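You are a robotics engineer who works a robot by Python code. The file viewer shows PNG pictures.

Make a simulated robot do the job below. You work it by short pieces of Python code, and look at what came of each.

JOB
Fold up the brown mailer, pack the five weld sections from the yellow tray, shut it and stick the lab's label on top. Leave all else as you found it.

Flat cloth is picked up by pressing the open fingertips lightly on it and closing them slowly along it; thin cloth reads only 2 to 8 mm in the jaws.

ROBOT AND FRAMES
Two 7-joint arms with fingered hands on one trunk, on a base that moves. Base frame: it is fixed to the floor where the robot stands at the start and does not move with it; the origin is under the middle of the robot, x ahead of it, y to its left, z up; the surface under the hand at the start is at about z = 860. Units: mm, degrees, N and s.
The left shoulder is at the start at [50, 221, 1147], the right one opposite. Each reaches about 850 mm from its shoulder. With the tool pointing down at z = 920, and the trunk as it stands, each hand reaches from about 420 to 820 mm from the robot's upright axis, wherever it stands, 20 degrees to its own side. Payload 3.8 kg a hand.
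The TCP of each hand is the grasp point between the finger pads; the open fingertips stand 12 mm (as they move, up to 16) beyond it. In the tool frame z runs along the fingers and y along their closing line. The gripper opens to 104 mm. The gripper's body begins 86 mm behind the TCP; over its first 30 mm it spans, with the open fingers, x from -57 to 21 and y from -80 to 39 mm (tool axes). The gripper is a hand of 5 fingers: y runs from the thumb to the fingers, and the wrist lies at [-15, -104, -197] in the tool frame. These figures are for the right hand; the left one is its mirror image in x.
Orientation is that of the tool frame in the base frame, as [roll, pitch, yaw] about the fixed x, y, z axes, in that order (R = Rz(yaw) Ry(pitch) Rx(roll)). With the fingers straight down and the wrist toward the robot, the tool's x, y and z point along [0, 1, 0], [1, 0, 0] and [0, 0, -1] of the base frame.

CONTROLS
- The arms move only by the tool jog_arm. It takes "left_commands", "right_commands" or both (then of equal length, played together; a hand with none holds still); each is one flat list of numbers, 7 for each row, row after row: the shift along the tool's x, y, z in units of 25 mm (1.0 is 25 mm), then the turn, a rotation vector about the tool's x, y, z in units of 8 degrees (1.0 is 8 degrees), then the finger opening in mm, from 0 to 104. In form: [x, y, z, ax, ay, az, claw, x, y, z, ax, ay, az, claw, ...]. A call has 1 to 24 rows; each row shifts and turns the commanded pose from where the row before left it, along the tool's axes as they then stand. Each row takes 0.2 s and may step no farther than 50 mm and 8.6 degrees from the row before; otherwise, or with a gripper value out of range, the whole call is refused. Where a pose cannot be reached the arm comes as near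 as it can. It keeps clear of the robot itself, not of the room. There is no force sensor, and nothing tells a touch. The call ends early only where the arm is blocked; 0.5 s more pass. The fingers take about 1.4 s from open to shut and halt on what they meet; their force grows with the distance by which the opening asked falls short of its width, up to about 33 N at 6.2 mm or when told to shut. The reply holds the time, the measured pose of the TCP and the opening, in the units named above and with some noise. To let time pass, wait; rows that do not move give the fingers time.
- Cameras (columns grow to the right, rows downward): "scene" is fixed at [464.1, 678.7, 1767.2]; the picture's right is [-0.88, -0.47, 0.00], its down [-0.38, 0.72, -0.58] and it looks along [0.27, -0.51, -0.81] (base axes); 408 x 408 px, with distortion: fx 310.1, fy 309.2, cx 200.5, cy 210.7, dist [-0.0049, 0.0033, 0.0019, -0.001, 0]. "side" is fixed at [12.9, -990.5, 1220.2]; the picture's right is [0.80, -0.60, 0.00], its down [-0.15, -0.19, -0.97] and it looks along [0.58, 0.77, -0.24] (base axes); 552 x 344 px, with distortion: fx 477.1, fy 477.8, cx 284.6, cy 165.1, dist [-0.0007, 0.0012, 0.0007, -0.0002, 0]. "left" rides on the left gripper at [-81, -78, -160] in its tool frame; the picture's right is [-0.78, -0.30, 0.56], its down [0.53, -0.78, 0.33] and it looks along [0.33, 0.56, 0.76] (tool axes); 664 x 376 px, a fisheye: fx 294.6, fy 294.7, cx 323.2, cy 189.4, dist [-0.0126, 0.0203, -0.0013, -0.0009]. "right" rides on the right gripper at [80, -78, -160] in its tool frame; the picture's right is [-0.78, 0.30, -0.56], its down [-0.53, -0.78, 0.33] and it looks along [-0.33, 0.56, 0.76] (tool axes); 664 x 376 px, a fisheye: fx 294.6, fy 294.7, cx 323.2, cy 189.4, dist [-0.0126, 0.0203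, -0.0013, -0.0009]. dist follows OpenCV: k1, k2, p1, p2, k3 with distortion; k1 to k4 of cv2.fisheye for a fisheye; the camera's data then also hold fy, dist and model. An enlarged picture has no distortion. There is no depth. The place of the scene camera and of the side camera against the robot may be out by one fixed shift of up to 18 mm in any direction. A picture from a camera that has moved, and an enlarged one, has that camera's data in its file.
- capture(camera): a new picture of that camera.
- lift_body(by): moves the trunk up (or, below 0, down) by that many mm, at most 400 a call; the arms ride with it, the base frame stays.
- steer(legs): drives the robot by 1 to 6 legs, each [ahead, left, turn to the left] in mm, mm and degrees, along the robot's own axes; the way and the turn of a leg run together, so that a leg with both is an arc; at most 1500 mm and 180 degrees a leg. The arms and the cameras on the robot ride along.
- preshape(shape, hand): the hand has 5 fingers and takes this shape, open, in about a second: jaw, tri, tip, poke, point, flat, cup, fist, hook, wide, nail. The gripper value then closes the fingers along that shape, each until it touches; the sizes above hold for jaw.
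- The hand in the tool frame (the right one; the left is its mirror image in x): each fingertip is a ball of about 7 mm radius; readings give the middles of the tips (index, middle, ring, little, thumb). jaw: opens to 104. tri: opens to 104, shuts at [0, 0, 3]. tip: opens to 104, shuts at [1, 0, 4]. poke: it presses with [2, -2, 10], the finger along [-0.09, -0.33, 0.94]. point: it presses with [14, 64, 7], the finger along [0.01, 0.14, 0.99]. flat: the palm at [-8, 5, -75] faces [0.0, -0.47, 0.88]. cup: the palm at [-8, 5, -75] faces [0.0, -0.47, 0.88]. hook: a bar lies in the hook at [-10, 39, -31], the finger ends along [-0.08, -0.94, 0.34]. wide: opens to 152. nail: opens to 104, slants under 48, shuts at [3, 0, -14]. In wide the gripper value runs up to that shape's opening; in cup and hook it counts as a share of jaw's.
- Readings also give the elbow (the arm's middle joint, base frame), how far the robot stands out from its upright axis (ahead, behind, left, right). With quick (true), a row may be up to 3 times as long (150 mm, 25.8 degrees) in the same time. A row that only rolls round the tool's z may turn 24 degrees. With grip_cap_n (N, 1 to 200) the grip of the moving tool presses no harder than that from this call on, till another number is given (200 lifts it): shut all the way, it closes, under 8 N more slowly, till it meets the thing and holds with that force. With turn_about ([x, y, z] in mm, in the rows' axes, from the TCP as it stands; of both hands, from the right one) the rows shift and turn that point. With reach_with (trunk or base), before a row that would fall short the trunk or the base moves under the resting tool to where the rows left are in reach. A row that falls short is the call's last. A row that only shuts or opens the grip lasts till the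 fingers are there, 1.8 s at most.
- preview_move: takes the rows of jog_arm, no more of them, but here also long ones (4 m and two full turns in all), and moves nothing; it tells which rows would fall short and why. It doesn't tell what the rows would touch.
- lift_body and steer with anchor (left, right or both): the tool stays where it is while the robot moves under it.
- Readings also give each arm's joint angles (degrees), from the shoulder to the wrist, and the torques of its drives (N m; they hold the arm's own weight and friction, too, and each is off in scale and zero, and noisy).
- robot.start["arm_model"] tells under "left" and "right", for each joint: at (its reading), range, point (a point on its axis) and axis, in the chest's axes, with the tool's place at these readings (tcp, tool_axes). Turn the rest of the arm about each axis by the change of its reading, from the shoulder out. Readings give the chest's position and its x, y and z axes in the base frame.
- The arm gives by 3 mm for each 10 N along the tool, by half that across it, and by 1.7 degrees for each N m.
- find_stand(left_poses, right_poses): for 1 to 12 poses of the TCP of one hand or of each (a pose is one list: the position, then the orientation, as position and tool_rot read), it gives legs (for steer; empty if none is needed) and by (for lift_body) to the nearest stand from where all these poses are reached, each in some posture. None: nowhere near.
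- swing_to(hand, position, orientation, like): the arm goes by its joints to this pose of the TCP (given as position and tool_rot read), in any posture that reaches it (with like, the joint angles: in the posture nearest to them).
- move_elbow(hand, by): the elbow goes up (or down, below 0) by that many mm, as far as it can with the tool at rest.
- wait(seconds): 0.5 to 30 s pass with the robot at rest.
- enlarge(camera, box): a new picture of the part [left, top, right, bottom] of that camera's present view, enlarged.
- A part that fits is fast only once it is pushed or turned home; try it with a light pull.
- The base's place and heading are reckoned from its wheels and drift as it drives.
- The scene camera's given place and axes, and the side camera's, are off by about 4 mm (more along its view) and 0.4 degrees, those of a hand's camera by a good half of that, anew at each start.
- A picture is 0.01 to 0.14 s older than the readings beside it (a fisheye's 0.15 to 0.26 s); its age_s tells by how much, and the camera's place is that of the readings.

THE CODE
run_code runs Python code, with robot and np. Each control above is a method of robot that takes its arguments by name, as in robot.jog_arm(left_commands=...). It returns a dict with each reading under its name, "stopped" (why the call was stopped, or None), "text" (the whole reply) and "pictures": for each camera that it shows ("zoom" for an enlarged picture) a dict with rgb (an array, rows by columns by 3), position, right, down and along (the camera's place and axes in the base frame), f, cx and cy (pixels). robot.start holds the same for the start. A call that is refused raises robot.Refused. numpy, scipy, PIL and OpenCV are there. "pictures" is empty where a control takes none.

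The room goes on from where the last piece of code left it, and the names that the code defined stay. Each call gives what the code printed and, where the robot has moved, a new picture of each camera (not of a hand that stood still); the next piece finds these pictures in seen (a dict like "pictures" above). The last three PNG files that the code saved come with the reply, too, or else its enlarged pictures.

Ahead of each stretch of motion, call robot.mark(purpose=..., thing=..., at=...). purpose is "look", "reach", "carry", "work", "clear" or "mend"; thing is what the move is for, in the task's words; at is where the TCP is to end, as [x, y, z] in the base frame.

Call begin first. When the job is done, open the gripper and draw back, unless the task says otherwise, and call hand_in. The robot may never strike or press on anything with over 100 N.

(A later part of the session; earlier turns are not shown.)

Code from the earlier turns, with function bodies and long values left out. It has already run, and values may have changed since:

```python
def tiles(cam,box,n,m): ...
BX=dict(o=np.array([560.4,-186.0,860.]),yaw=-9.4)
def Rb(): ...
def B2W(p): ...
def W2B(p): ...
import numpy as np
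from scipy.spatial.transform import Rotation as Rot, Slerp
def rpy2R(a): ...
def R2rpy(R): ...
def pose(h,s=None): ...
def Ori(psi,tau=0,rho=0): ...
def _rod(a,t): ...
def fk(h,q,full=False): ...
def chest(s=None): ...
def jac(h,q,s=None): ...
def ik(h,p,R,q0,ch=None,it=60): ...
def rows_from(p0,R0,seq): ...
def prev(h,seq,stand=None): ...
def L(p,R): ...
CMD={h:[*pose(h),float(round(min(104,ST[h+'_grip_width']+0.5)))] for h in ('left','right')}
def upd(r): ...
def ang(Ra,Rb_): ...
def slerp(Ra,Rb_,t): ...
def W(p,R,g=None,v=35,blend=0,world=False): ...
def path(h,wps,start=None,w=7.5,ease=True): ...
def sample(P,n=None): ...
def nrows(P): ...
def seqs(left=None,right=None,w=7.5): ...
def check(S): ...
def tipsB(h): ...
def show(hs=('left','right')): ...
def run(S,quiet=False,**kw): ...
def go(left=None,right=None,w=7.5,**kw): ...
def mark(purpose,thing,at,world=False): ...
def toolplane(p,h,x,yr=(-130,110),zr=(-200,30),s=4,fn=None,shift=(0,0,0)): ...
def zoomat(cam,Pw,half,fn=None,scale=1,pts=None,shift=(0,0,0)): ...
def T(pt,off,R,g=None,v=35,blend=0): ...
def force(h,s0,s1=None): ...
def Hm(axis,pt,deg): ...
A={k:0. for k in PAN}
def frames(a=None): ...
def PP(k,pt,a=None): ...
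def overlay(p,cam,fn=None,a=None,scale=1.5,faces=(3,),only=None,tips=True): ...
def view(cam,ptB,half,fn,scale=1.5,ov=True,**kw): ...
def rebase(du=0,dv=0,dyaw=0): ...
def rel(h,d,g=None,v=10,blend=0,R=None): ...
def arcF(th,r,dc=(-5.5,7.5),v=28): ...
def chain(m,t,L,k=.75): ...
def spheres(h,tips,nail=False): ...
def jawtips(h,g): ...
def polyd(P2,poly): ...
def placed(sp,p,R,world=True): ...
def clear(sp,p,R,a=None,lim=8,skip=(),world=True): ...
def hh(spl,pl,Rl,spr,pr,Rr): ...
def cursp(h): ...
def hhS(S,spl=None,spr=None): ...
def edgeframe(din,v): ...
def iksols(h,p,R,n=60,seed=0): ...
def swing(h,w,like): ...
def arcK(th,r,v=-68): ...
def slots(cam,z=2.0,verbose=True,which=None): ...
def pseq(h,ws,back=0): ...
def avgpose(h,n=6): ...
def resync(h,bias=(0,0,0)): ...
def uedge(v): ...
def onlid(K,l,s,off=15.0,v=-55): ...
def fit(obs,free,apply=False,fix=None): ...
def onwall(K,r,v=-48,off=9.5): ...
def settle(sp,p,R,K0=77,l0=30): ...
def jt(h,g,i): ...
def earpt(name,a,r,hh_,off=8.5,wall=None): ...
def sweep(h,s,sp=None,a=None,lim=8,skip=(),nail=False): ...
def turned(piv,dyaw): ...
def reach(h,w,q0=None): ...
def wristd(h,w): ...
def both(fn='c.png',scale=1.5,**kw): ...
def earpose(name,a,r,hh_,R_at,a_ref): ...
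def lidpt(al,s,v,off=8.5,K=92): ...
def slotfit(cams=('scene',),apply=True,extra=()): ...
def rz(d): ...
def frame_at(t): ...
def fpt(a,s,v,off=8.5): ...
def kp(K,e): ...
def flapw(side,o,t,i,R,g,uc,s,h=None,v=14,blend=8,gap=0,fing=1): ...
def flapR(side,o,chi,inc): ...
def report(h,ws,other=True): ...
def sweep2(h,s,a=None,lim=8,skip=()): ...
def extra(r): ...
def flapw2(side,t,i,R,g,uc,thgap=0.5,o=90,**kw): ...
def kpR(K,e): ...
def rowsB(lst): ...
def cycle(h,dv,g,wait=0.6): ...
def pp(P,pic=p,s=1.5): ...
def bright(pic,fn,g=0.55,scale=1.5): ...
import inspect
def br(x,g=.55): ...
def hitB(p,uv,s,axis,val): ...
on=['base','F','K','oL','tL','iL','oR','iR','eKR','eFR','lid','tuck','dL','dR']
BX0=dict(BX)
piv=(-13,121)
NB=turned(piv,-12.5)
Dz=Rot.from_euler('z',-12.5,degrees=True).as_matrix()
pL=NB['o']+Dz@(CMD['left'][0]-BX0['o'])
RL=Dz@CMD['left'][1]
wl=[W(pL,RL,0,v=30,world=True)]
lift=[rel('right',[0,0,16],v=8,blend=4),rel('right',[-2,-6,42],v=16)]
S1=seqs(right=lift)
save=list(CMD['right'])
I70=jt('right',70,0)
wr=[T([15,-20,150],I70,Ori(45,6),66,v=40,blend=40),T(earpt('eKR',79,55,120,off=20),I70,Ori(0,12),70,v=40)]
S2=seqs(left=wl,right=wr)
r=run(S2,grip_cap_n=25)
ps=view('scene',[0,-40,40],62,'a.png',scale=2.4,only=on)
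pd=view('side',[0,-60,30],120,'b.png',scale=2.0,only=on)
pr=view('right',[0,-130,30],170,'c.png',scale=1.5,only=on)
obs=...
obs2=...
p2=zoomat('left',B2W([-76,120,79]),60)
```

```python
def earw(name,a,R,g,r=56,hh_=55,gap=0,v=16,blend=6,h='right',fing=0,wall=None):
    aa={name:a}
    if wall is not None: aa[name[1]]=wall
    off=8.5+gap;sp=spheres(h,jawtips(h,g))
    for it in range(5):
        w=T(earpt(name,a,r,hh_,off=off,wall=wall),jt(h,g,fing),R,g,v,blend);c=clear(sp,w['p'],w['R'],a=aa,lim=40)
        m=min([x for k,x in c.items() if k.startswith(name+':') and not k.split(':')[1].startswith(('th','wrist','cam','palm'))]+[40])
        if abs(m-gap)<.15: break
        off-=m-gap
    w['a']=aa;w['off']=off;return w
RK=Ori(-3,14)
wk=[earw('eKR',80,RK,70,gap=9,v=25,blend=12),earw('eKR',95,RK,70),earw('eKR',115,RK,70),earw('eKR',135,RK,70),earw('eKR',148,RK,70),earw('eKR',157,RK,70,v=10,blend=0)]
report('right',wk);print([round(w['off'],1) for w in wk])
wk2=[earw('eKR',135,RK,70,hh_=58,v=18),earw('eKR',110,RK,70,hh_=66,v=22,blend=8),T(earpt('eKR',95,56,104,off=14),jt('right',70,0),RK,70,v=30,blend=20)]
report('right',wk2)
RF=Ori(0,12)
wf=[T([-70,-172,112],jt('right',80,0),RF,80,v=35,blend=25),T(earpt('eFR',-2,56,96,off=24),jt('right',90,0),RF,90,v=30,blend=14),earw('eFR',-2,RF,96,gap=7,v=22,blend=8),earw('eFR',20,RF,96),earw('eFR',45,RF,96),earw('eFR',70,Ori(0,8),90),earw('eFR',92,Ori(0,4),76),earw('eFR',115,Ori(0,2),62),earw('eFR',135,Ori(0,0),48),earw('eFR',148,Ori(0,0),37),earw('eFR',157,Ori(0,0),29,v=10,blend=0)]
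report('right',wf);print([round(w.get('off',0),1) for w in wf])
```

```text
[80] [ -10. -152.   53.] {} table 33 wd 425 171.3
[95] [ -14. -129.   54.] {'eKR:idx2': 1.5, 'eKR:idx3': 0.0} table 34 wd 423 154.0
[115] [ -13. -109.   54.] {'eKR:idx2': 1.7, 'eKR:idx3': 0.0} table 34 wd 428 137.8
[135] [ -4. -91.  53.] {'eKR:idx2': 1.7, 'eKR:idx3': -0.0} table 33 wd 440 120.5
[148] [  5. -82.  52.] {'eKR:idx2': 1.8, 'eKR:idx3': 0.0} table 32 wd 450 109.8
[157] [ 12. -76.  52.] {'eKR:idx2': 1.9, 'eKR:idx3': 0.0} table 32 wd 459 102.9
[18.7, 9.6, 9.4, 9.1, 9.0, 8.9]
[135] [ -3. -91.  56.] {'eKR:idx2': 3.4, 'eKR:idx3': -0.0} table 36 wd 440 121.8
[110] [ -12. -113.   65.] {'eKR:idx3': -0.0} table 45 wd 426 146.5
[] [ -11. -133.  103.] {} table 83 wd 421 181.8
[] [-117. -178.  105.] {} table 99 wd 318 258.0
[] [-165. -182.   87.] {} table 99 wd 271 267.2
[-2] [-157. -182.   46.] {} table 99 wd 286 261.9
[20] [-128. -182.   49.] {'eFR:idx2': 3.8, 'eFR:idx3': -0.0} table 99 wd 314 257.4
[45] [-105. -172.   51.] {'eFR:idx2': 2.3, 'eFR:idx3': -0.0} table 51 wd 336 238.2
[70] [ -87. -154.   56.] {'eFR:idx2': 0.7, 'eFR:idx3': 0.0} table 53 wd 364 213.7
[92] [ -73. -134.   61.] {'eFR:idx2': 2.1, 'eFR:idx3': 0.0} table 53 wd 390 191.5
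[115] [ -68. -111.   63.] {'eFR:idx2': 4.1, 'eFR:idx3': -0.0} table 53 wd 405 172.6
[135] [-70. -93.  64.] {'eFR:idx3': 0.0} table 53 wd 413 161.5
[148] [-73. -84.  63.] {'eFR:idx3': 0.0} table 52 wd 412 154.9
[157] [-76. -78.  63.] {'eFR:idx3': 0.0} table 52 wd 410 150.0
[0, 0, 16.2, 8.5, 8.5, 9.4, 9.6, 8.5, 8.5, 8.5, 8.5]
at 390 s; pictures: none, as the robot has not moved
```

```python
I66=jt('right',66,0)
wf=[T([-62,-170,110],I66,RF,66,v=35,blend=25),T(earpt('eFR',-2,56,96,off=24),I66,RF,66,v=30,blend=14),earw('eFR',-2,RF,66,gap=7,v=22,blend=8),earw('eFR',20,RF,66),earw('eFR',45,RF,66),earw('eFR',70,Ori(0,8),66),earw('eFR',92,Ori(0,4),66),earw('eFR',115,Ori(0,2),60),earw('eFR',135,Ori(0,0),46),earw('eFR',148,Ori(0,0),35),earw('eFR',157,Ori(0,0),28,v=10,blend=0)]
Sa=seqs(right=wk);check(Sa)
save=list(CMD['right']);CMD['right']=list(Sa['right'][-1])
Sb=seqs(right=wk2+wf);check(Sb)
print(sweep2('right',Sb['right'],lim=6,skip=('eKR','eFR')),hhS(Sb))
print('early part vs ears',sweep2('right',Sb['right'][:11],lim=6,a={'eKR':88}))
for i,(p,R,g) in enumerate(Sb['right']): print(i,W2B(p+R@jt('right',g,0)).round(),W2B(p+R@jt('right',g,4)).round(),round(g))
CMD['right']=save
print(sweep2('right',Sa['right'],lim=6,skip=('eKR',)))
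```

```text
right 10 rows: every row is in reach
right 22 rows: every row is in reach
{'F:th2': (5.7, 20), 'F:th3': (4.0, 20), 'table': (33.4, 0, 'th3')} (111.6, 'palm', 'cam', 0)
early part vs ears {'eKR:ring2': (2.6, 0), 'eKR:ring3': (-5.0, 1), 'eKR:lit3': (-2.5, 0), 'eKR:mid2': (5.6, 1), 'eKR:mid3': (-3.2, 2), 'eKR:idx3': (3.1, 2), 'eFR:idx2': (3.0, 10), 'eFR:idx3': (3.0, 10), 'eFR:mid3': (4.6, 10), 'table': (33.4, 0, 'th3')}
0 [ 47. -79.  61.] [-36. -80.  41.] 70
1 [ 36. -93.  65.] [-47. -94.  45.] 70
2 [  30. -111.   75.] [ -53. -112.   56.] 70
3 [  29. -125.  100.] [ -54. -127.   80.] 70
4 [   5. -141.  110.] [ -77. -143.   91.] 69
5 [ -25. -154.  110.] [-106. -158.   93.] 68
6 [ -56. -166.  109.] [-136. -172.   93.] 66
7 [ -85. -172.  103.] [-164. -178.   88.] 66
8 [-109. -175.   93.] [-189. -181.   77.] 66
9 [-109. -176.   72.] [-189. -182.   56.] 66
10 [-101. -176.   55.] [-181. -182.   39.] 66
11 [ -86. -177.   56.] [-165. -183.   40.] 66
12 [ -71. -175.   57.] [-151. -181.   42.] 66
13 [ -57. -170.   59.] [-136. -176.   43.] 66
14 [ -45. -160.   60.] [-125. -166.   46.] 66
15 [ -36. -149.   61.] [-116. -155.   51.] 66
16 [ -30. -135.   61.] [-111. -141.   55.] 66
17 [ -29. -120.   61.] [-108. -126.   58.] 64
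18 [ -31. -105.   61.] [-105. -111.   59.] 59
19 [-38. -89.  60.] [-101.  -95.   61.] 48
20 [-49. -77.  59.] [-98. -83.  60.] 34
21 [-55. -72.  59.] [-98. -78.  60.] 28
{'table': (31.6, 9, 'th3')}
at 390 s; pictures: scene, side
```

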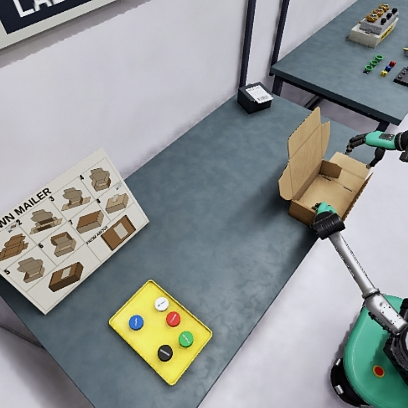

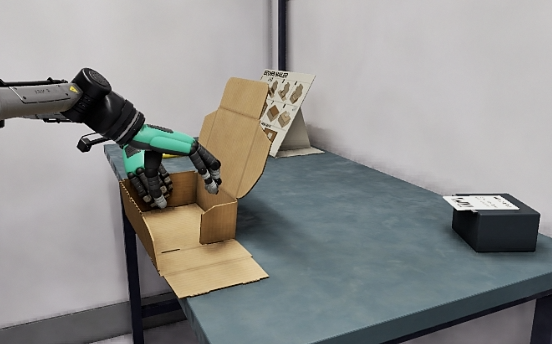

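```python
mark('work','back right ear of the mailer',wk[-1]['p'],world=True)
r=run(Sa,grip_cap_n=8);extra(r);show(['left'])
A['eKR']=157
ps=view('scene',[0,-40,40],62,'a.png',scale=2.4,only=on)
pd=view('side',[0,-60,30],120,'b.png',scale=2.0,only=on)
pr=view('right',[20,-90,30],170,'c.png',scale=1.5,only=on)
```

```text
t 392.8
right tcpB [ 13.1 -76.   52.9] err [1.1 0.3 1.1] rot 0.1 g 69.5 q [97, 37, -99, 97, 36, -62, 80]
   tips [[55.3, -72.3, 59.5], [54.0, -89.4, 58.9], [51.6, -106.0, 63.6], [48.1, -120.4, 74.7], [-26.5, -73.9, 40.0]]
left tcpB [-14.6 125.7  24.2] err [ 1.4 -0.7  0.2] rot 0.7 g 8.6 q [79, 40, -74, 78, -74, 56, 93]
   tips [[-21.4, 112.0, 19.1], [-6.1, 111.3, 26.7], [7.7, 110.9, 35.8], [14.8, 107.0, 54.2], [-13.7, 130.7, 22.0]]
at 393 s; pictures: scene, right, side, a.png, b.png, c.png
```

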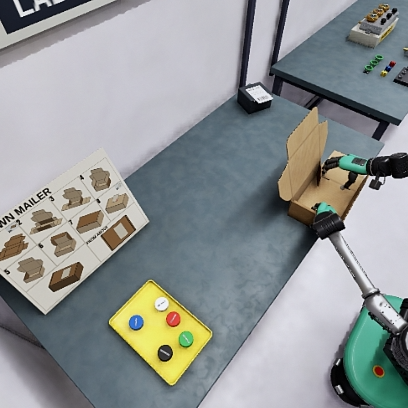

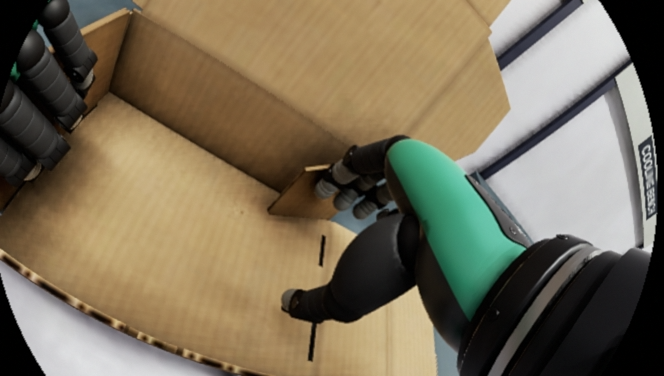

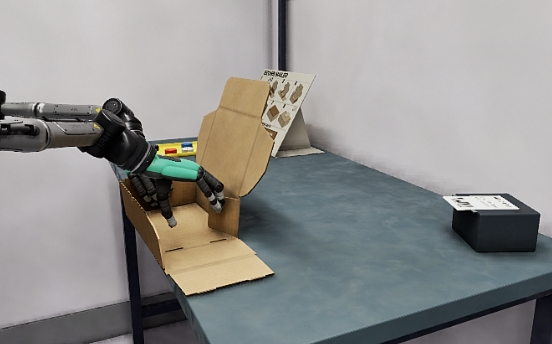

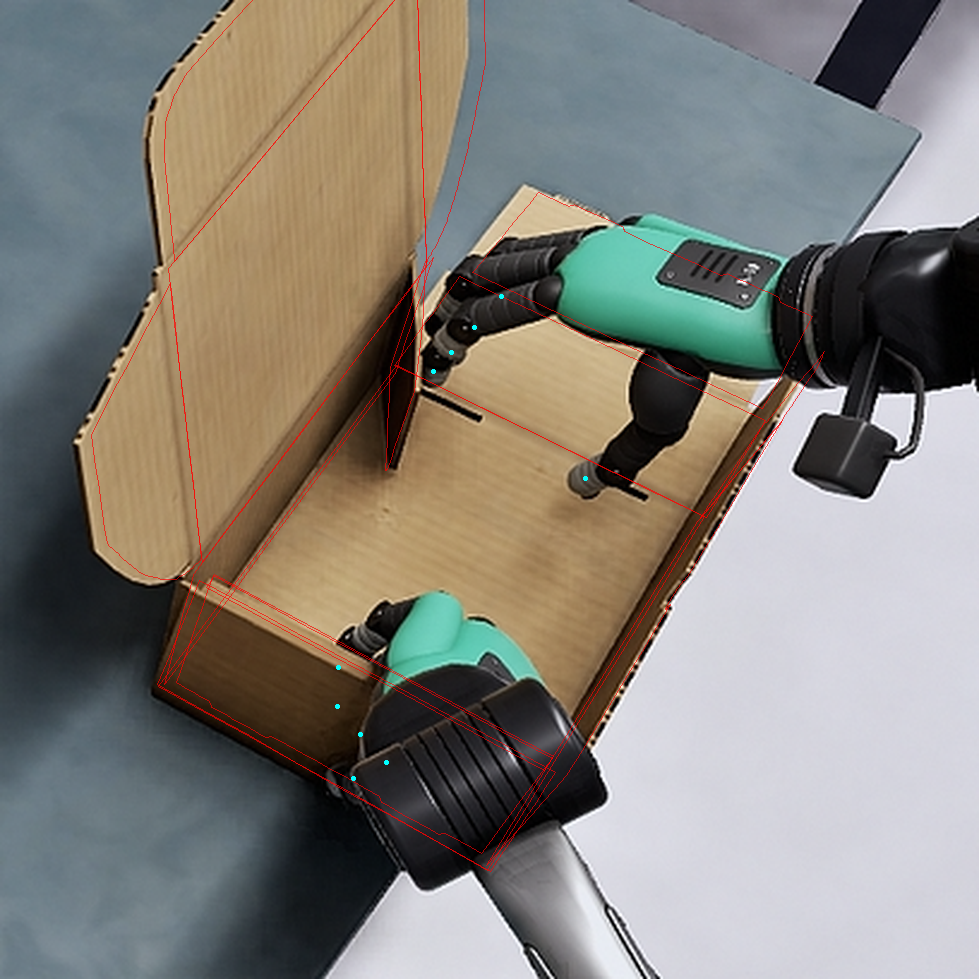

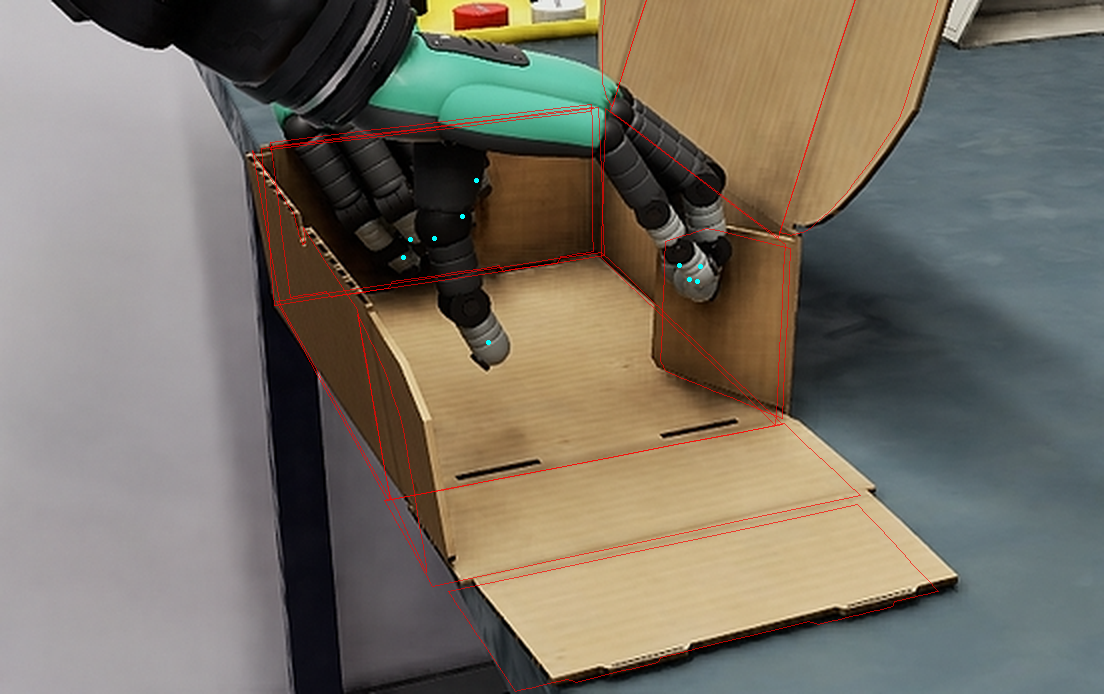

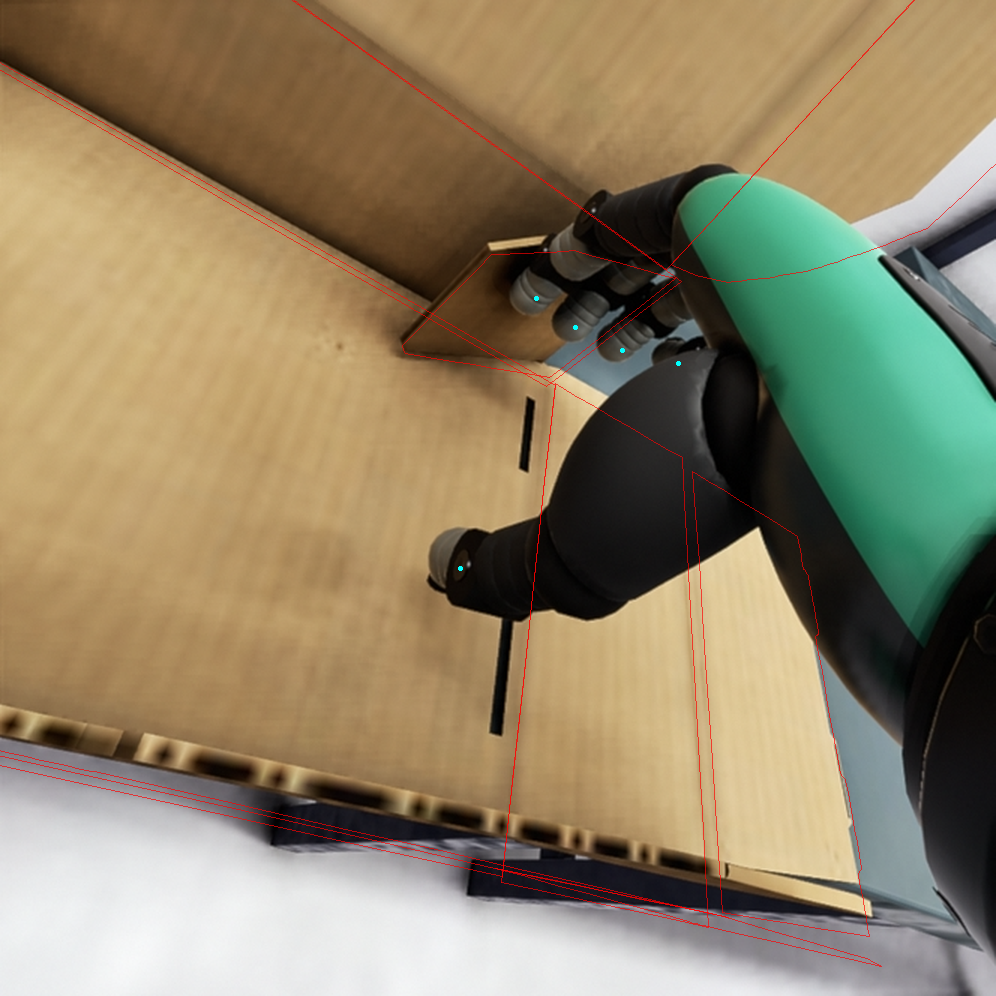

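```python
obs=[(pd,'side',(875,489),2.0,'base',(80.5,-201.2,3)),(pd,'side',(458,580),2.0,'base',(-80.5,-201.2,3)),(pd,'side',(958,577),2.0,'base',(73.7,-284.6,3)),
(pd,'side',(457,478),2.0,'base',(-58,-116.9,3)),(pd,'side',(540,461),2.0,'base',(-26,-116.9,3)),(pd,'side',(661,436),2.0,'base',(26,-116.9,3)),(pd,'side',(737,421),2.0,'base',(58,-116.9,3)),
(ps,'scene',(481,419),2.4,'base',(26,-116.9,3)),(ps,'scene',(647,498),2.4,'base',(-58,-116.9,3)),(ps,'scene',(152,691),2.4,'base',(80.5,125.3,1)),(ps,'scene',(523,185),2.4,'base',(73.7,-284.6,3)),
(pr,'right',(496,735),1.5,'base',(-58,-116.9,3)),(pr,'right',(524,471),1.5,'base',(26,-116.9,3)),(pr,'right',(531,398),1.5,'base',(58,-116.9,3)),
(pr,'right',(404,346),1.5,'eKR',(84,-194,1.5)),(ps,'scene',(393,470),2.4,'eKR',(84,-194,1.5))]
o=fit(obs,['du','dv','dyaw','roll','dz','eKR'])
BX.update(turned((-15,121),0.8))
wf=[T([-62,-170,112],I66,RF,66,v=35,blend=25),T(earpt('eFR',-2,56,98,off=24),I66,RF,66,v=30,blend=14),earw('eFR',-2,RF,66,gap=7,v=22,blend=8),earw('eFR',20,RF,66),earw('eFR',45,RF,66),earw('eFR',70,Ori(0,8),66),earw('eFR',92,Ori(0,4),66),earw('eFR',115,Ori(0,2),60),earw('eFR',135,Ori(0,0),46),earw('eFR',146,Ori(0,0),37),earw('eFR',153,Ori(0,0),31,v=10,blend=0)]
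Sb=seqs(right=wk2+wf)
mark('work','front right ear of the mailer',wf[-1]['p'],world=True)
r=run(Sb);extra(r);show(['left'])
A.update(eKR=87,eFR=153)
ps=view('scene',[0,-40,40],62,'a.png',scale=2.4,only=on)
pd=view('side',[0,-60,30],120,'b.png',scale=2.0,only=on)
pr=view('right',[-20,-90,30],170,'c.png',scale=1.5,only=on)
```

```text
{'du': 4.0, 'dv': 2.2, 'dyaw': 1.2, 'roll': 0.2, 'dz': 1.5, 'eKR': 152.7} res px [1, -4, -2, -2, 2, 2, 0, -2, -2, -2, 3, -2, 2, -2, -4, 0, -4, 0, -3, 0, -5, 3, 1, 6, 2, 3, 3, 5, -1, 3, -3, 0]
t 397.5
right tcpB [-73.7 -79.6  62.7] err [ 0.3  0.9 -0.2] rot 0.2 g 40.6 q [102, 44, -99, 108, 55, -69, 72]
   tips [[-47.1, -74.8, 59.4], [-45.7, -90.4, 59.9], [-48.8, -107.4, 62.5], [-46.6, -121.1, 74.9], [-95.4, -79.9, 60.6]]
left tcpB [-15.4 125.4  24.2] err [ 0.5 -1.   0.2] rot 0.7 g 8.2 q [79, 40, -74, 78, -74, 56, 93]
   tips [[-22.9, 112.0, 19.3], [-6.9, 111.3, 26.1], [5.3, 110.8, 37.6], [13.7, 106.4, 54.3], [-13.4, 130.6, 22.3]]
at 399 s; pictures: scene, right, side, a.png, b.png, c.png
```

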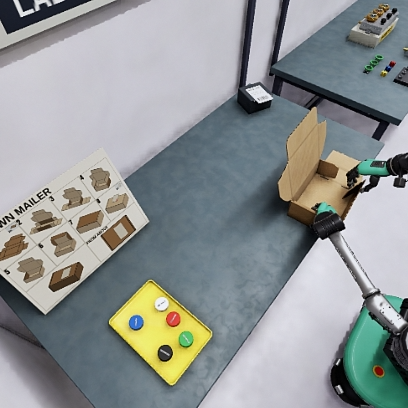

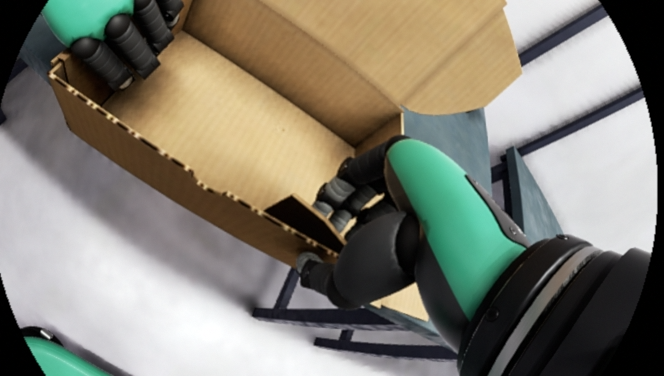

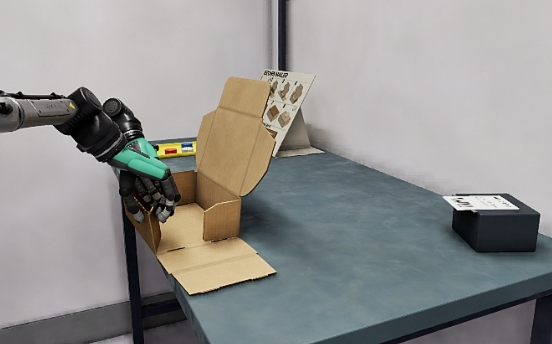

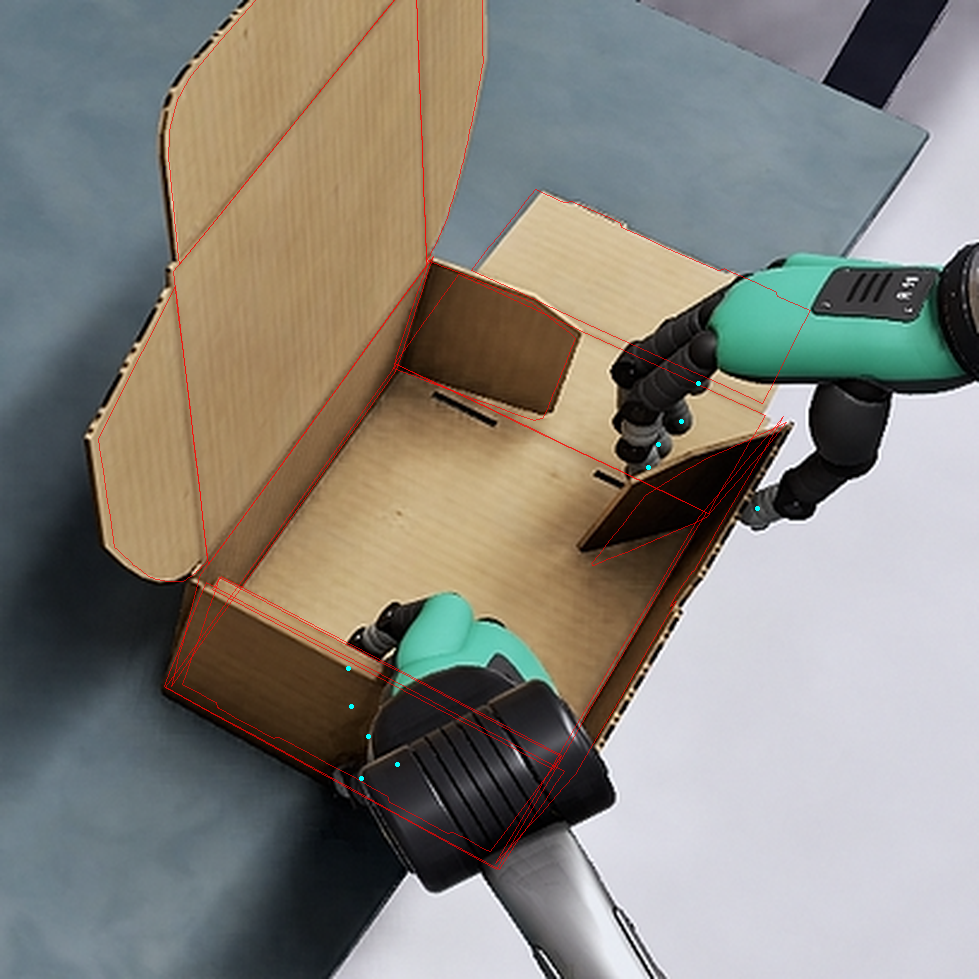

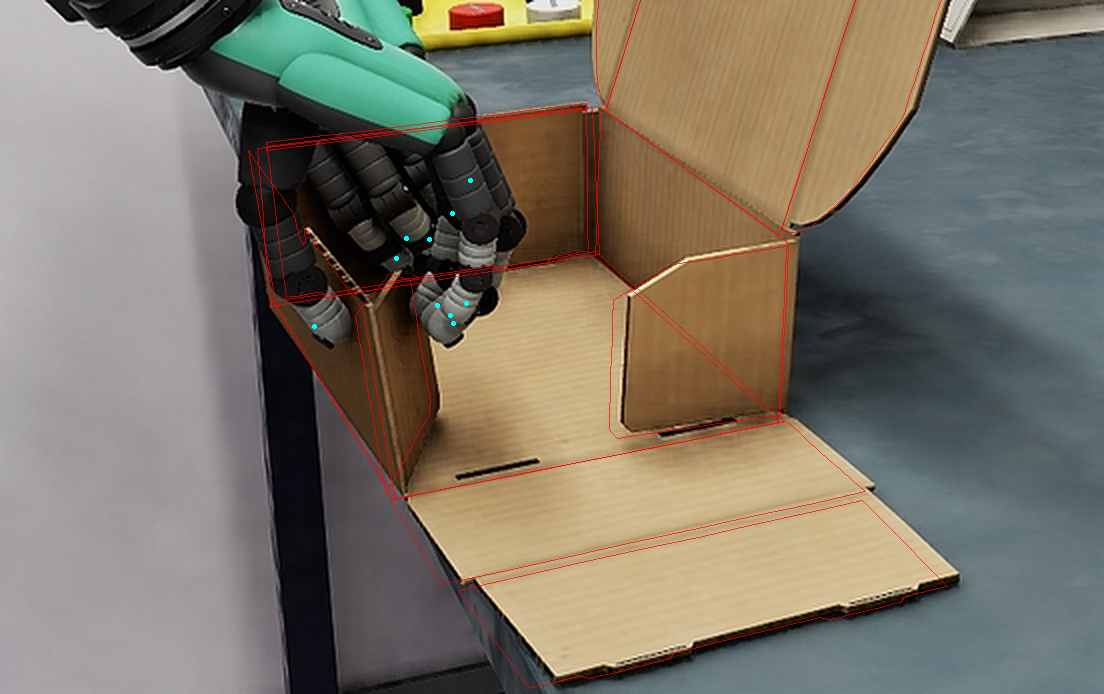

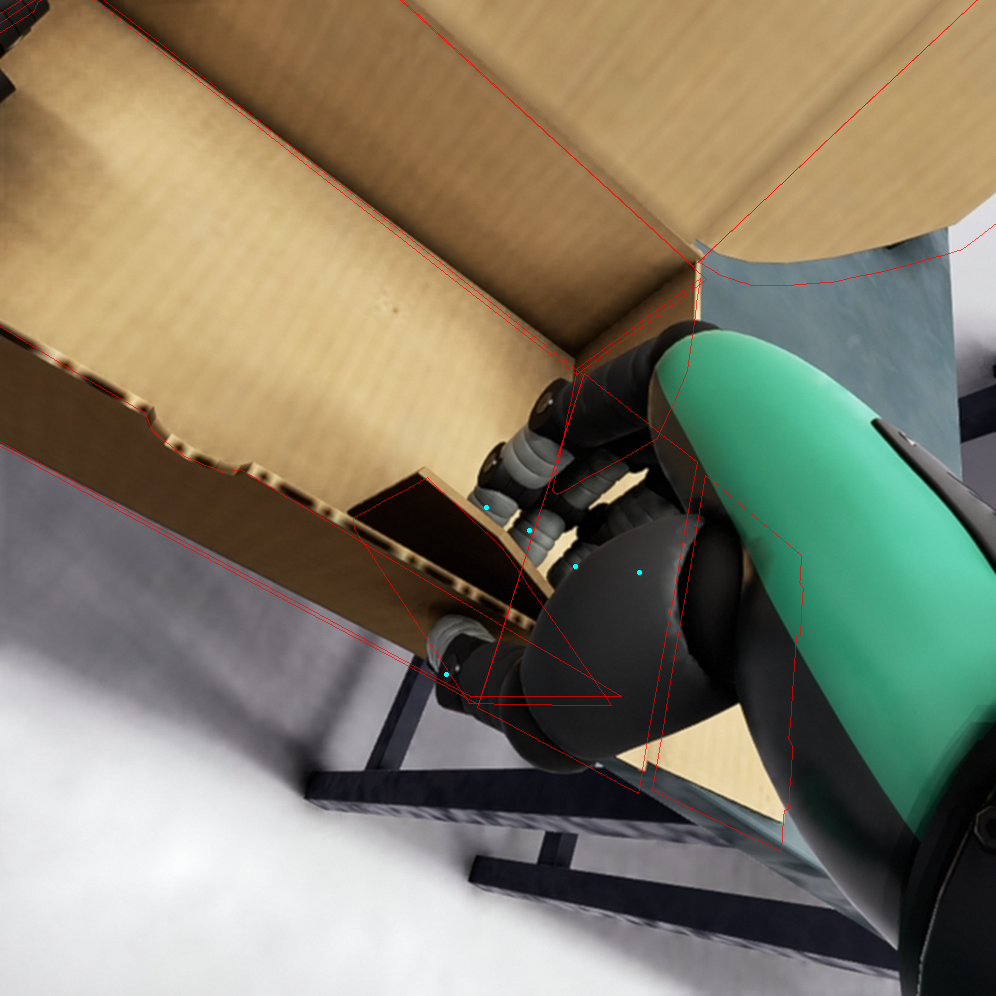

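```python
obs=[(pd,'side',(875,486),2.0,'base',(80.5,-201.2,3)),(pd,'side',(460,581),2.0,'base',(-80.5,-201.2,3)),(pd,'side',(959,575),2.0,'base',(73.7,-284.6,3)),
(pd,'side',(457,477),2.0,'base',(-58,-116.9,3)),(pd,'side',(539,460),2.0,'base',(-26,-116.9,3)),(pd,'side',(660,435),2.0,'base',(26,-116.9,3)),(pd,'side',(735,420),2.0,'base',(58,-116.9,3)),
(ps,'scene',(496,424),2.4,'base',(26,-116.9,3)),(ps,'scene',(433,394),2.4,'base',(58,-116.9,3)),(ps,'scene',(163,688),2.4,'base',(80.5,125.3,1)),(ps,'scene',(541,192),2.4,'base',(73.7,-284.6,3)),
(pr,'right',(576,358),1.5,'base',(78,-119,3)),(pr,'right',(698,262),1.5,'K',(154.5,-120.5,3)),(pd,'side',(798,238),2.0,'K',(154.5,-122,0)),
(pd,'side',(630,296),2.0,'eKR',(139.5,-195,1.5)),(ps,'scene',(580,334),2.4,'eKR',(139.5,-195,1.5)),(ps,'scene',(553,411),2.4,'eKR',(84,-194,1.5)),
(pr,'right',(424,470),1.5,'eFR',(-139.5,-195,1.5)),(ps,'scene',(582,549),2.4,'eFR',(-84,-194,1.5)),(pd,'side',(371,307),2.0,'F',(-155,-120.5,1.5)),(ps,'scene',(791,425),2.4,'F',(-157,-120.5,1.5))]
o=fit(obs,['du','dv','dyaw','roll','dz','eKR','eFR','F','K'])
o=fit(obs,['du','dv','dyaw','eKR','eFR','F','K'],apply=True)
print([round(uedge(v)) for v in(124,0,-124,-200,-285)]);show()
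```

```text
{'du': 1.5, 'dv': 1.0, 'dyaw': 0.5, 'roll': -0.4, 'dz': 0.5, 'eKR': 83.4, 'eFR': 153.0, 'F': 83.7, 'K': 85.1} res px [-4, -2, -9, -4, -3, 0, -5, -1, -6, 0, -1, 0, -1, 0, -9, -6, -7, -4, -5, 6, -13, -7, 0, 6, 4, 10, 2, 4, -4, 1, -6, -8, -13, -3, 8, 0, 4, 11, -10, 4, -6, -9]
{'du': 1.5, 'dv': 1.6, 'dyaw': 0.6, 'eKR': 83.1, 'eFR': 152.6, 'F': 83.7, 'K': 84.6} res px [-4, 2, -9, 0, -3, 6, -5, 2, -6, 3, -1, 2, -2, 2, -11, -3, -9, -2, -5, 7, -15, -3, -3, 6, 2, 11, 4, 7, -2, 3, -8, -7, -15, -2, 8, 0, 2, 12, -9, 8, -7, -7]
{'o': array([ 391.86755427, -133.52170529,  860.        ]), 'yaw': np.float64(-8.424229142911779)}
[-52, -59, -66, -70, -75]
left tcpB [-15.6 124.   24.2] err [ 0.5 -1.   0.2] rot 0.7 g 8.2 q [79, 40, -74, 78, -74, 56, 93]
   tips [[-23.2, 110.6, 19.3], [-7.2, 109.8, 26.1], [4.9, 109.2, 37.6], [13.3, 104.6, 54.3], [-13.6, 129.1, 22.3]]
right tcpB [-76.  -80.4  62.7] err [ 0.3  0.9 -0.2] rot 0.2 g 40.6 q [102, 44, -99, 108, 55, -69, 72]
   tips [[-49.4, -75.9, 59.4], [-48.2, -91.5, 59.9], [-51.4, -108.5, 62.5], [-49.4, -122.2, 74.9], [-97.7, -80.5, 60.6]]
at 399 s; pictures: none, as the robot has not moved
```

```python
def turn_both(piv,dyaw,hs,n):
    c=B2W([*piv,0]);out={}
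    for h in hs:
        out[h]=[]
        wt=np.ones(n);wt[0]=wt[-1]=.6
        for s in np.cumsum(wt)/wt.sum():
            D=Rot.from_euler('z',dyaw*s,degrees=True).as_matrix();out[h].append((c+D@(CMD[h][0]-c),D@CMD[h][1],CMD[h][2]))
    return out
S=turn_both((-15,121),-5.8,('right',),4)
mark('work','mailer',S['right'][-1][0],world=True)
r=run(S,quiet=True);extra(r);show()
BX.update(turned((-15,121),-5.3))
I64=jt('right',64,0)
wr=[earw('eFR',135,Ori(0,0),50,hh_=57,v=18),earw('eFR',112,Ori(0,0),62,hh_=64,v=20,blend=8),T(earpt('eFR',100,56,100,off=12),I64,Ori(0,0),64,v=25,blend=15),T([40,-126,108],jt('right',68,0),Ori(-4,0),68,v=25)]
S=seqs(right=wr);print(sweep2('right',S['right'],lim=6,skip=('eFR',)))
mark('reach','ears of the mailer',wr[-1]['p'],world=True)
r=run(S);extra(r)
A.update(eFR=83)
ps=view('scene',[0,-40,40],62,'a.png',scale=2.4,only=on)
pd=view('side',[0,-60,30],120,'b.png',scale=2.0,only=on)
pr=view('right',[0,-110,50],150,'c.png',scale=1.5,only=on)
```

```text
left tcpB [-15.5 123.7  24.2] err [ 0.7 -1.3  0.2] rot 0.4 g 7.6 q [79, 40, -74, 78, -74, 56, 93]
   tips [[-24.1, 111.6, 18.8], [-8.7, 109.5, 26.5], [5.0, 108.8, 37.6], [13.2, 104.2, 54.3], [-13.4, 128.8, 22.4]]
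right tcpB [-96.6 -73.4  63. ] err [-0.1  0.6  0.1] rot 0.4 g 26.8 q [101, 43, -98, 112, 53, -75, 81]
   tips [[-73.0, -70.0, 59.6], [-75.9, -87.2, 59.4], [-78.2, -104.1, 62.7], [-78.8, -118.1, 76.1], [-119.3, -70.8, 59.4]]
{'table': (53.6, 0, 'mid3')}
t 402.1
right tcpB [  -2.1 -129.5  110.6] err [-0.7 -0.3 -0.7] rot 0.4 g 70.3 q [105, 44, -95, 97, 62, -72, 66]
   tips [[38.9, -125.8, 106.1], [37.4, -143.2, 106.8], [36.6, -160.0, 110.2], [38.6, -175.5, 124.1], [-43.9, -126.7, 107.5]]
at 402 s; pictures: scene, right, side, a.png, b.png, c.png
```

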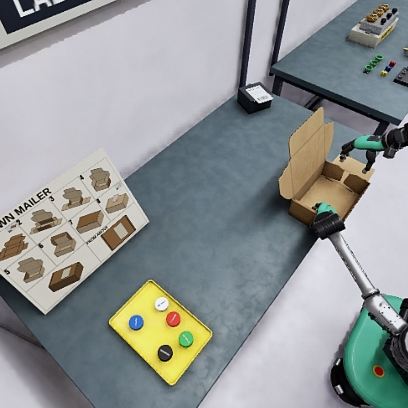

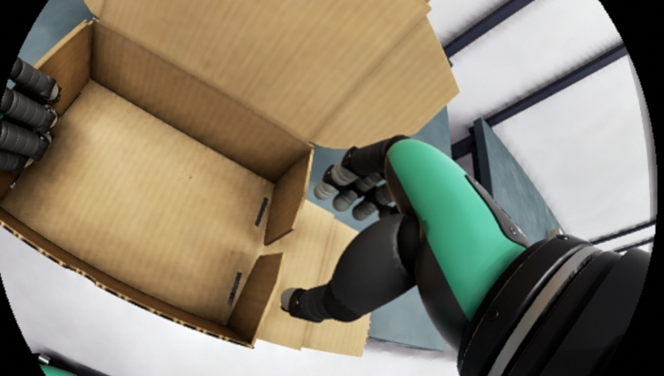

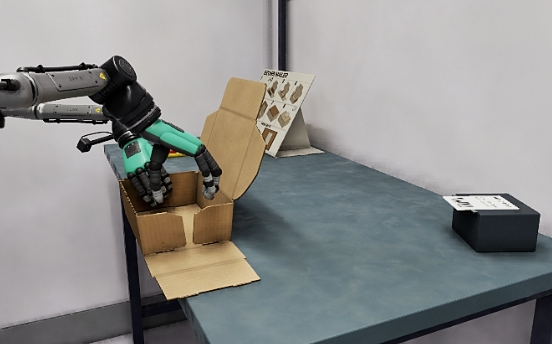

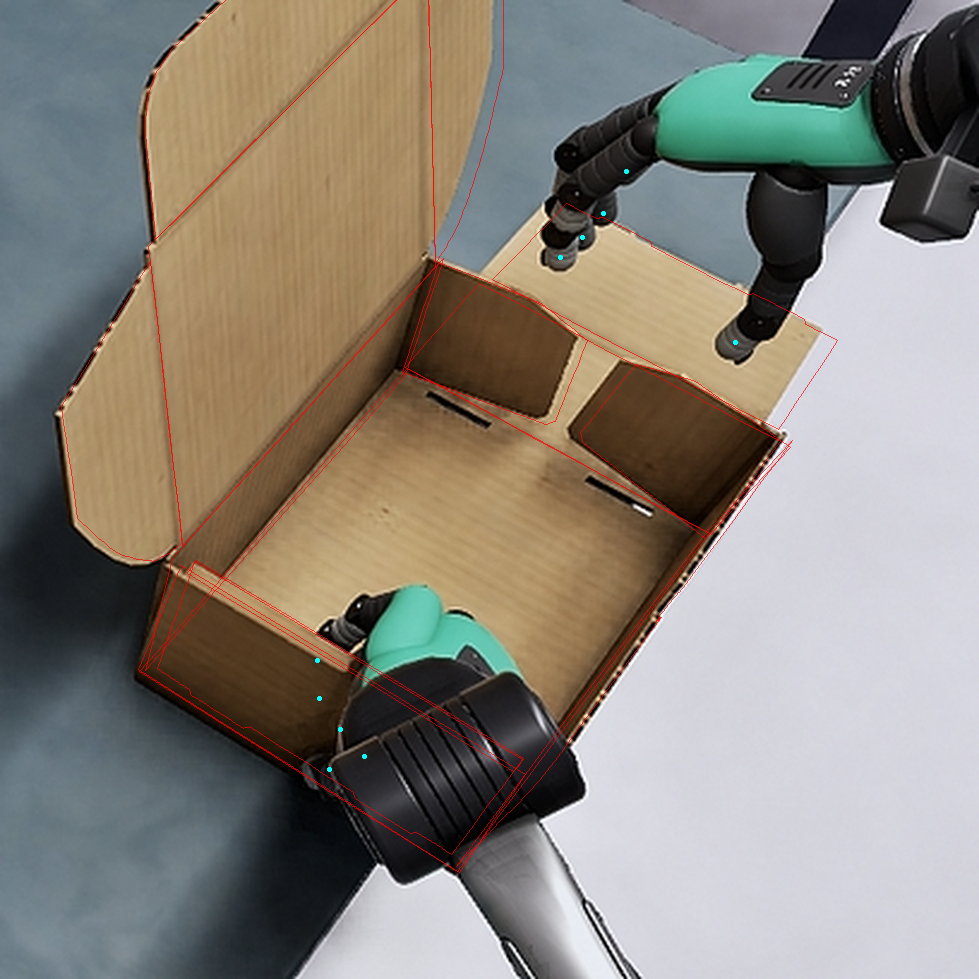

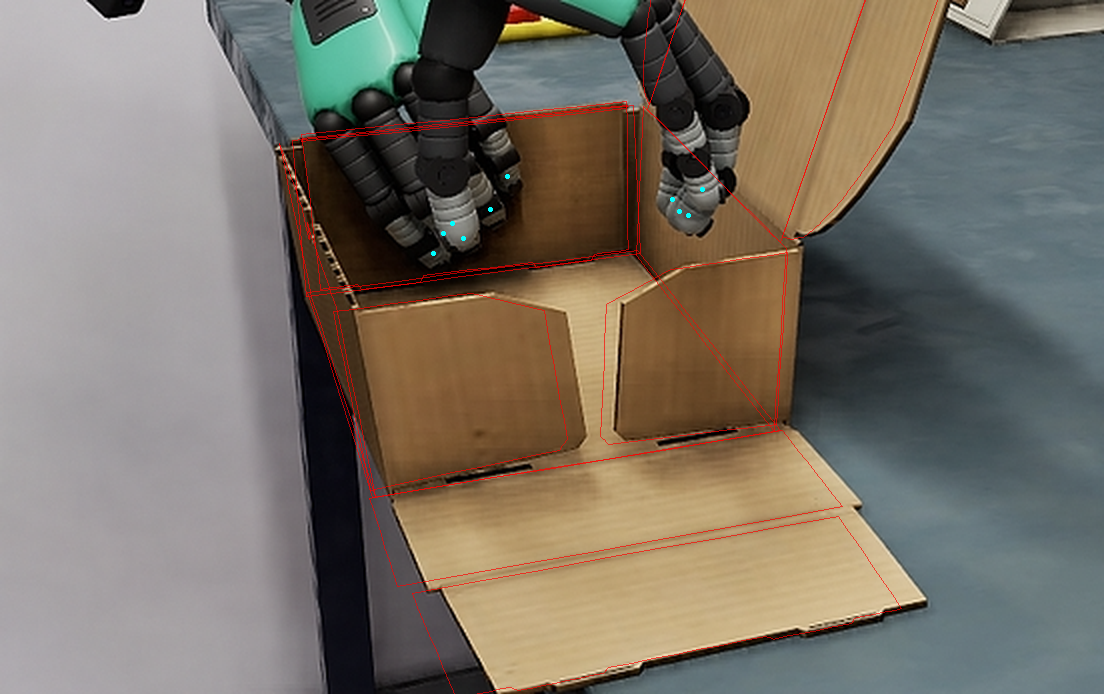

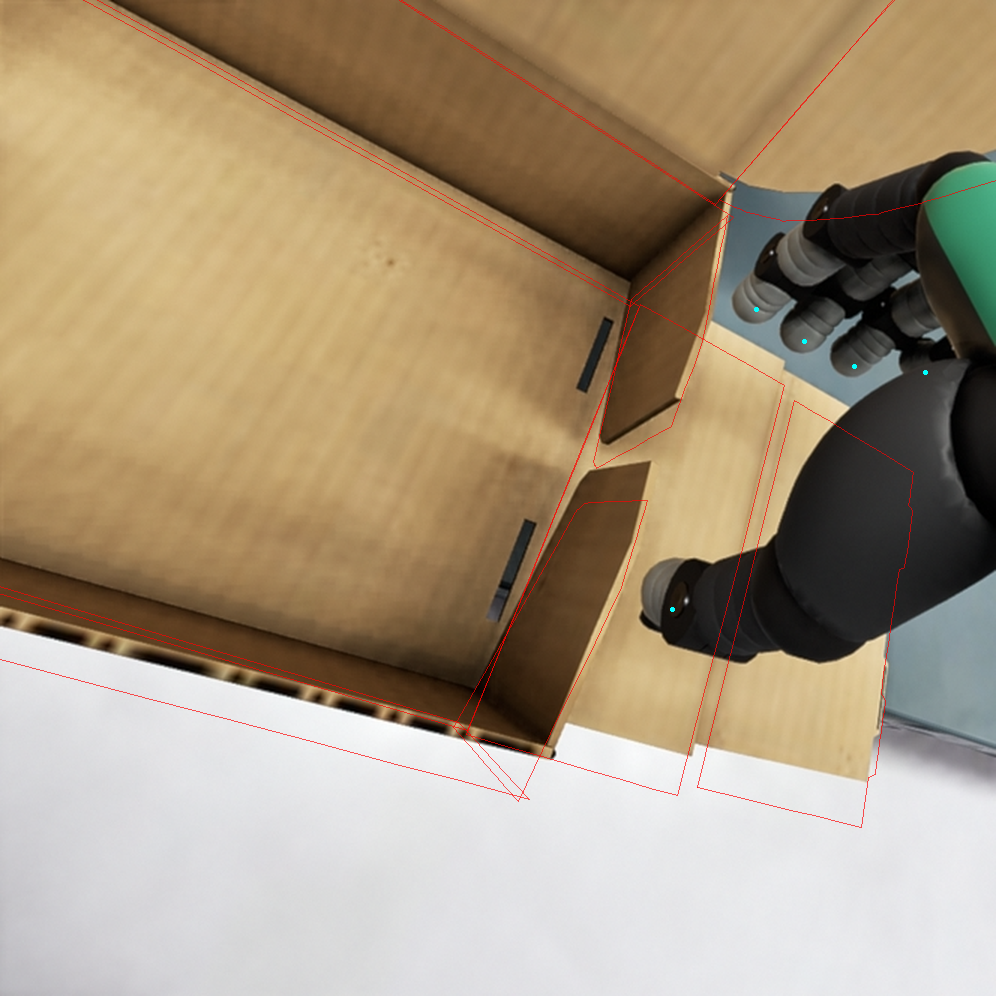

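```python
obs=[(pd,'side',(861,504),2.0,'base',(80.5,-201.2,3)),(pd,'side',(428,589),2.0,'base',(-80.5,-201.2,3)),(pd,'side',(927,601),2.0,'base',(73.7,-284.6,3)),
(pd,'side',(447,481),2.0,'base',(-58,-116.9,3)),(pd,'side',(531,466),2.0,'base',(-26,-116.9,3)),(pd,'side',(658,443),2.0,'base',(26,-116.9,3)),(pd,'side',(737,429),2.0,'base',(58,-116.9,3)),
(ps,'scene',(490,426),2.4,'base',(26,-116.9,3)),(ps,'scene',(427,393),2.4,'base',(58,-116.9,3)),(ps,'scene',(586,479),2.4,'base',(-26,-116.9,3)),(ps,'scene',(653,514),2.4,'base',(-58,-116.9,3)),(ps,'scene',(135,677),2.4,'base',(80.5,125.3,1)),
(pr,'right',(493,620),1.5,'base',(-58,-116.9,3)),(pr,'right',(530,521),1.5,'base',(-26,-116.9,3)),(pr,'right',(582,391),1.5,'base',(26,-116.9,3)),(pr,'right',(609,319),1.5,'base',(58,-116.9,3)),(pr,'right',(866,780),1.5,'base',(-73.7,-284.6,3))]
o=fit(obs,['du','dv','dyaw','roll','dz'])
o=fit(obs,['du','dv','dyaw'],apply=True)
obs2=[(pr,'right',(728,190),1.5,'K',(154.5,-120.5,3)),(pd,'side',(802,247),2.0,'K',(154.5,-122,0)),
(pd,'side',(622,303),2.0,'eKR',(139.5,-195,1.5)),(ps,'scene',(576,336),2.4,'eKR',(139.5,-195,1.5)),(pr,'right',(679,400),1.5,'eKR',(139.5,-195,1.5)),(pr,'right',(605,442),1.5,'eKR',(84,-194,1.5)),
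(pr,'right',(649,462),1.5,'eFR',(-139.5,-195,1.5)),(ps,'scene',(622,361),2.4,'eFR',(-139.5,-195,1.5)),(pd,'side',(567,313),2.0,'eFR',(-139.5,-195,0)),(pd,'side',(357,309),2.0,'F',(-155,-120.5,1.5)),(pr,'right',(551,753),1.5,'F',(-157,-120.5,1.5))]
o=fit(obs2,['eKR','eFR','F','K'],apply=True)
print([round(uedge(v)) for v in(124,0,-124,-200,-265)]);show()
print(PP('eKR',[152.5,-155,1.5]),PP('eFR',[-153,-155,1.5]))
overlay(pr,'right','c.png',scale=1.5,only=on)
```

```text
{'du': 2.9, 'dv': 1.1, 'dyaw': 2.1, 'roll': 0.9, 'dz': 1.9} res px [4, -3, 1, -2, 7, 3, 1, -2, 0, -2, 4, -2, 2, -2, -7, -1, -4, 1, -3, -2, -6, -4, 0, 0, -2, 7, -2, 8, -3, 3, -2, 4, -1, 8]
{'du': 3.4, 'dv': 0.8, 'dyaw': 1.9} res px [4, -5, 0, -5, 6, -3, 1, -2, 1, -2, 4, -2, 2, -1, -6, -1, -3, 0, -2, -2, -6, -4, -3, 3, -2, 7, -1, 8, -1, 4, -1, 5, 4, 11]
{'o': array([ 384.11339442, -132.76325455,  860.        ]), 'yaw': np.float64(-11.824229142911777)}
{'eKR': 83.6, 'eFR': 85.3, 'F': 85.5, 'K': 84.6} res px [-1, 9, 7, 3, 5, -1, -4, -3, -1, 3, -3, 5, 0, 5, -9, -2, 3, -1, 4, 2, 1, 6]
[-51, -51, -51, -51, -51]
left tcpB [-15.  123.4  24.2] err [ 0.7 -1.2  0.2] rot 0.4 g 7.8 q [79, 40, -74, 79, -74, 56, 93]
   tips [[-21.6, 110.0, 19.0], [-7.3, 108.9, 25.3], [6.2, 109.7, 37.6], [14.8, 105.6, 54.3], [-13.3, 128.7, 22.4]]
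right tcpB [  -9.8 -130.   110.6] err [-0.8 -0.3 -0.7] rot 0.4 g 70.3 q [105, 44, -95, 97, 62, -72, 66]
   tips [[31.3, -127.7, 106.1], [29.2, -145.1, 106.8], [27.9, -161.8, 110.2], [29.3, -177.3, 124.1], [-51.5, -125.9, 107.5]]
[  52.23707167 -124.34567816   77.4025263 ] [ -50.98874806 -123.32687855   77.47116078]
at 402 s; pictures: c.png
```

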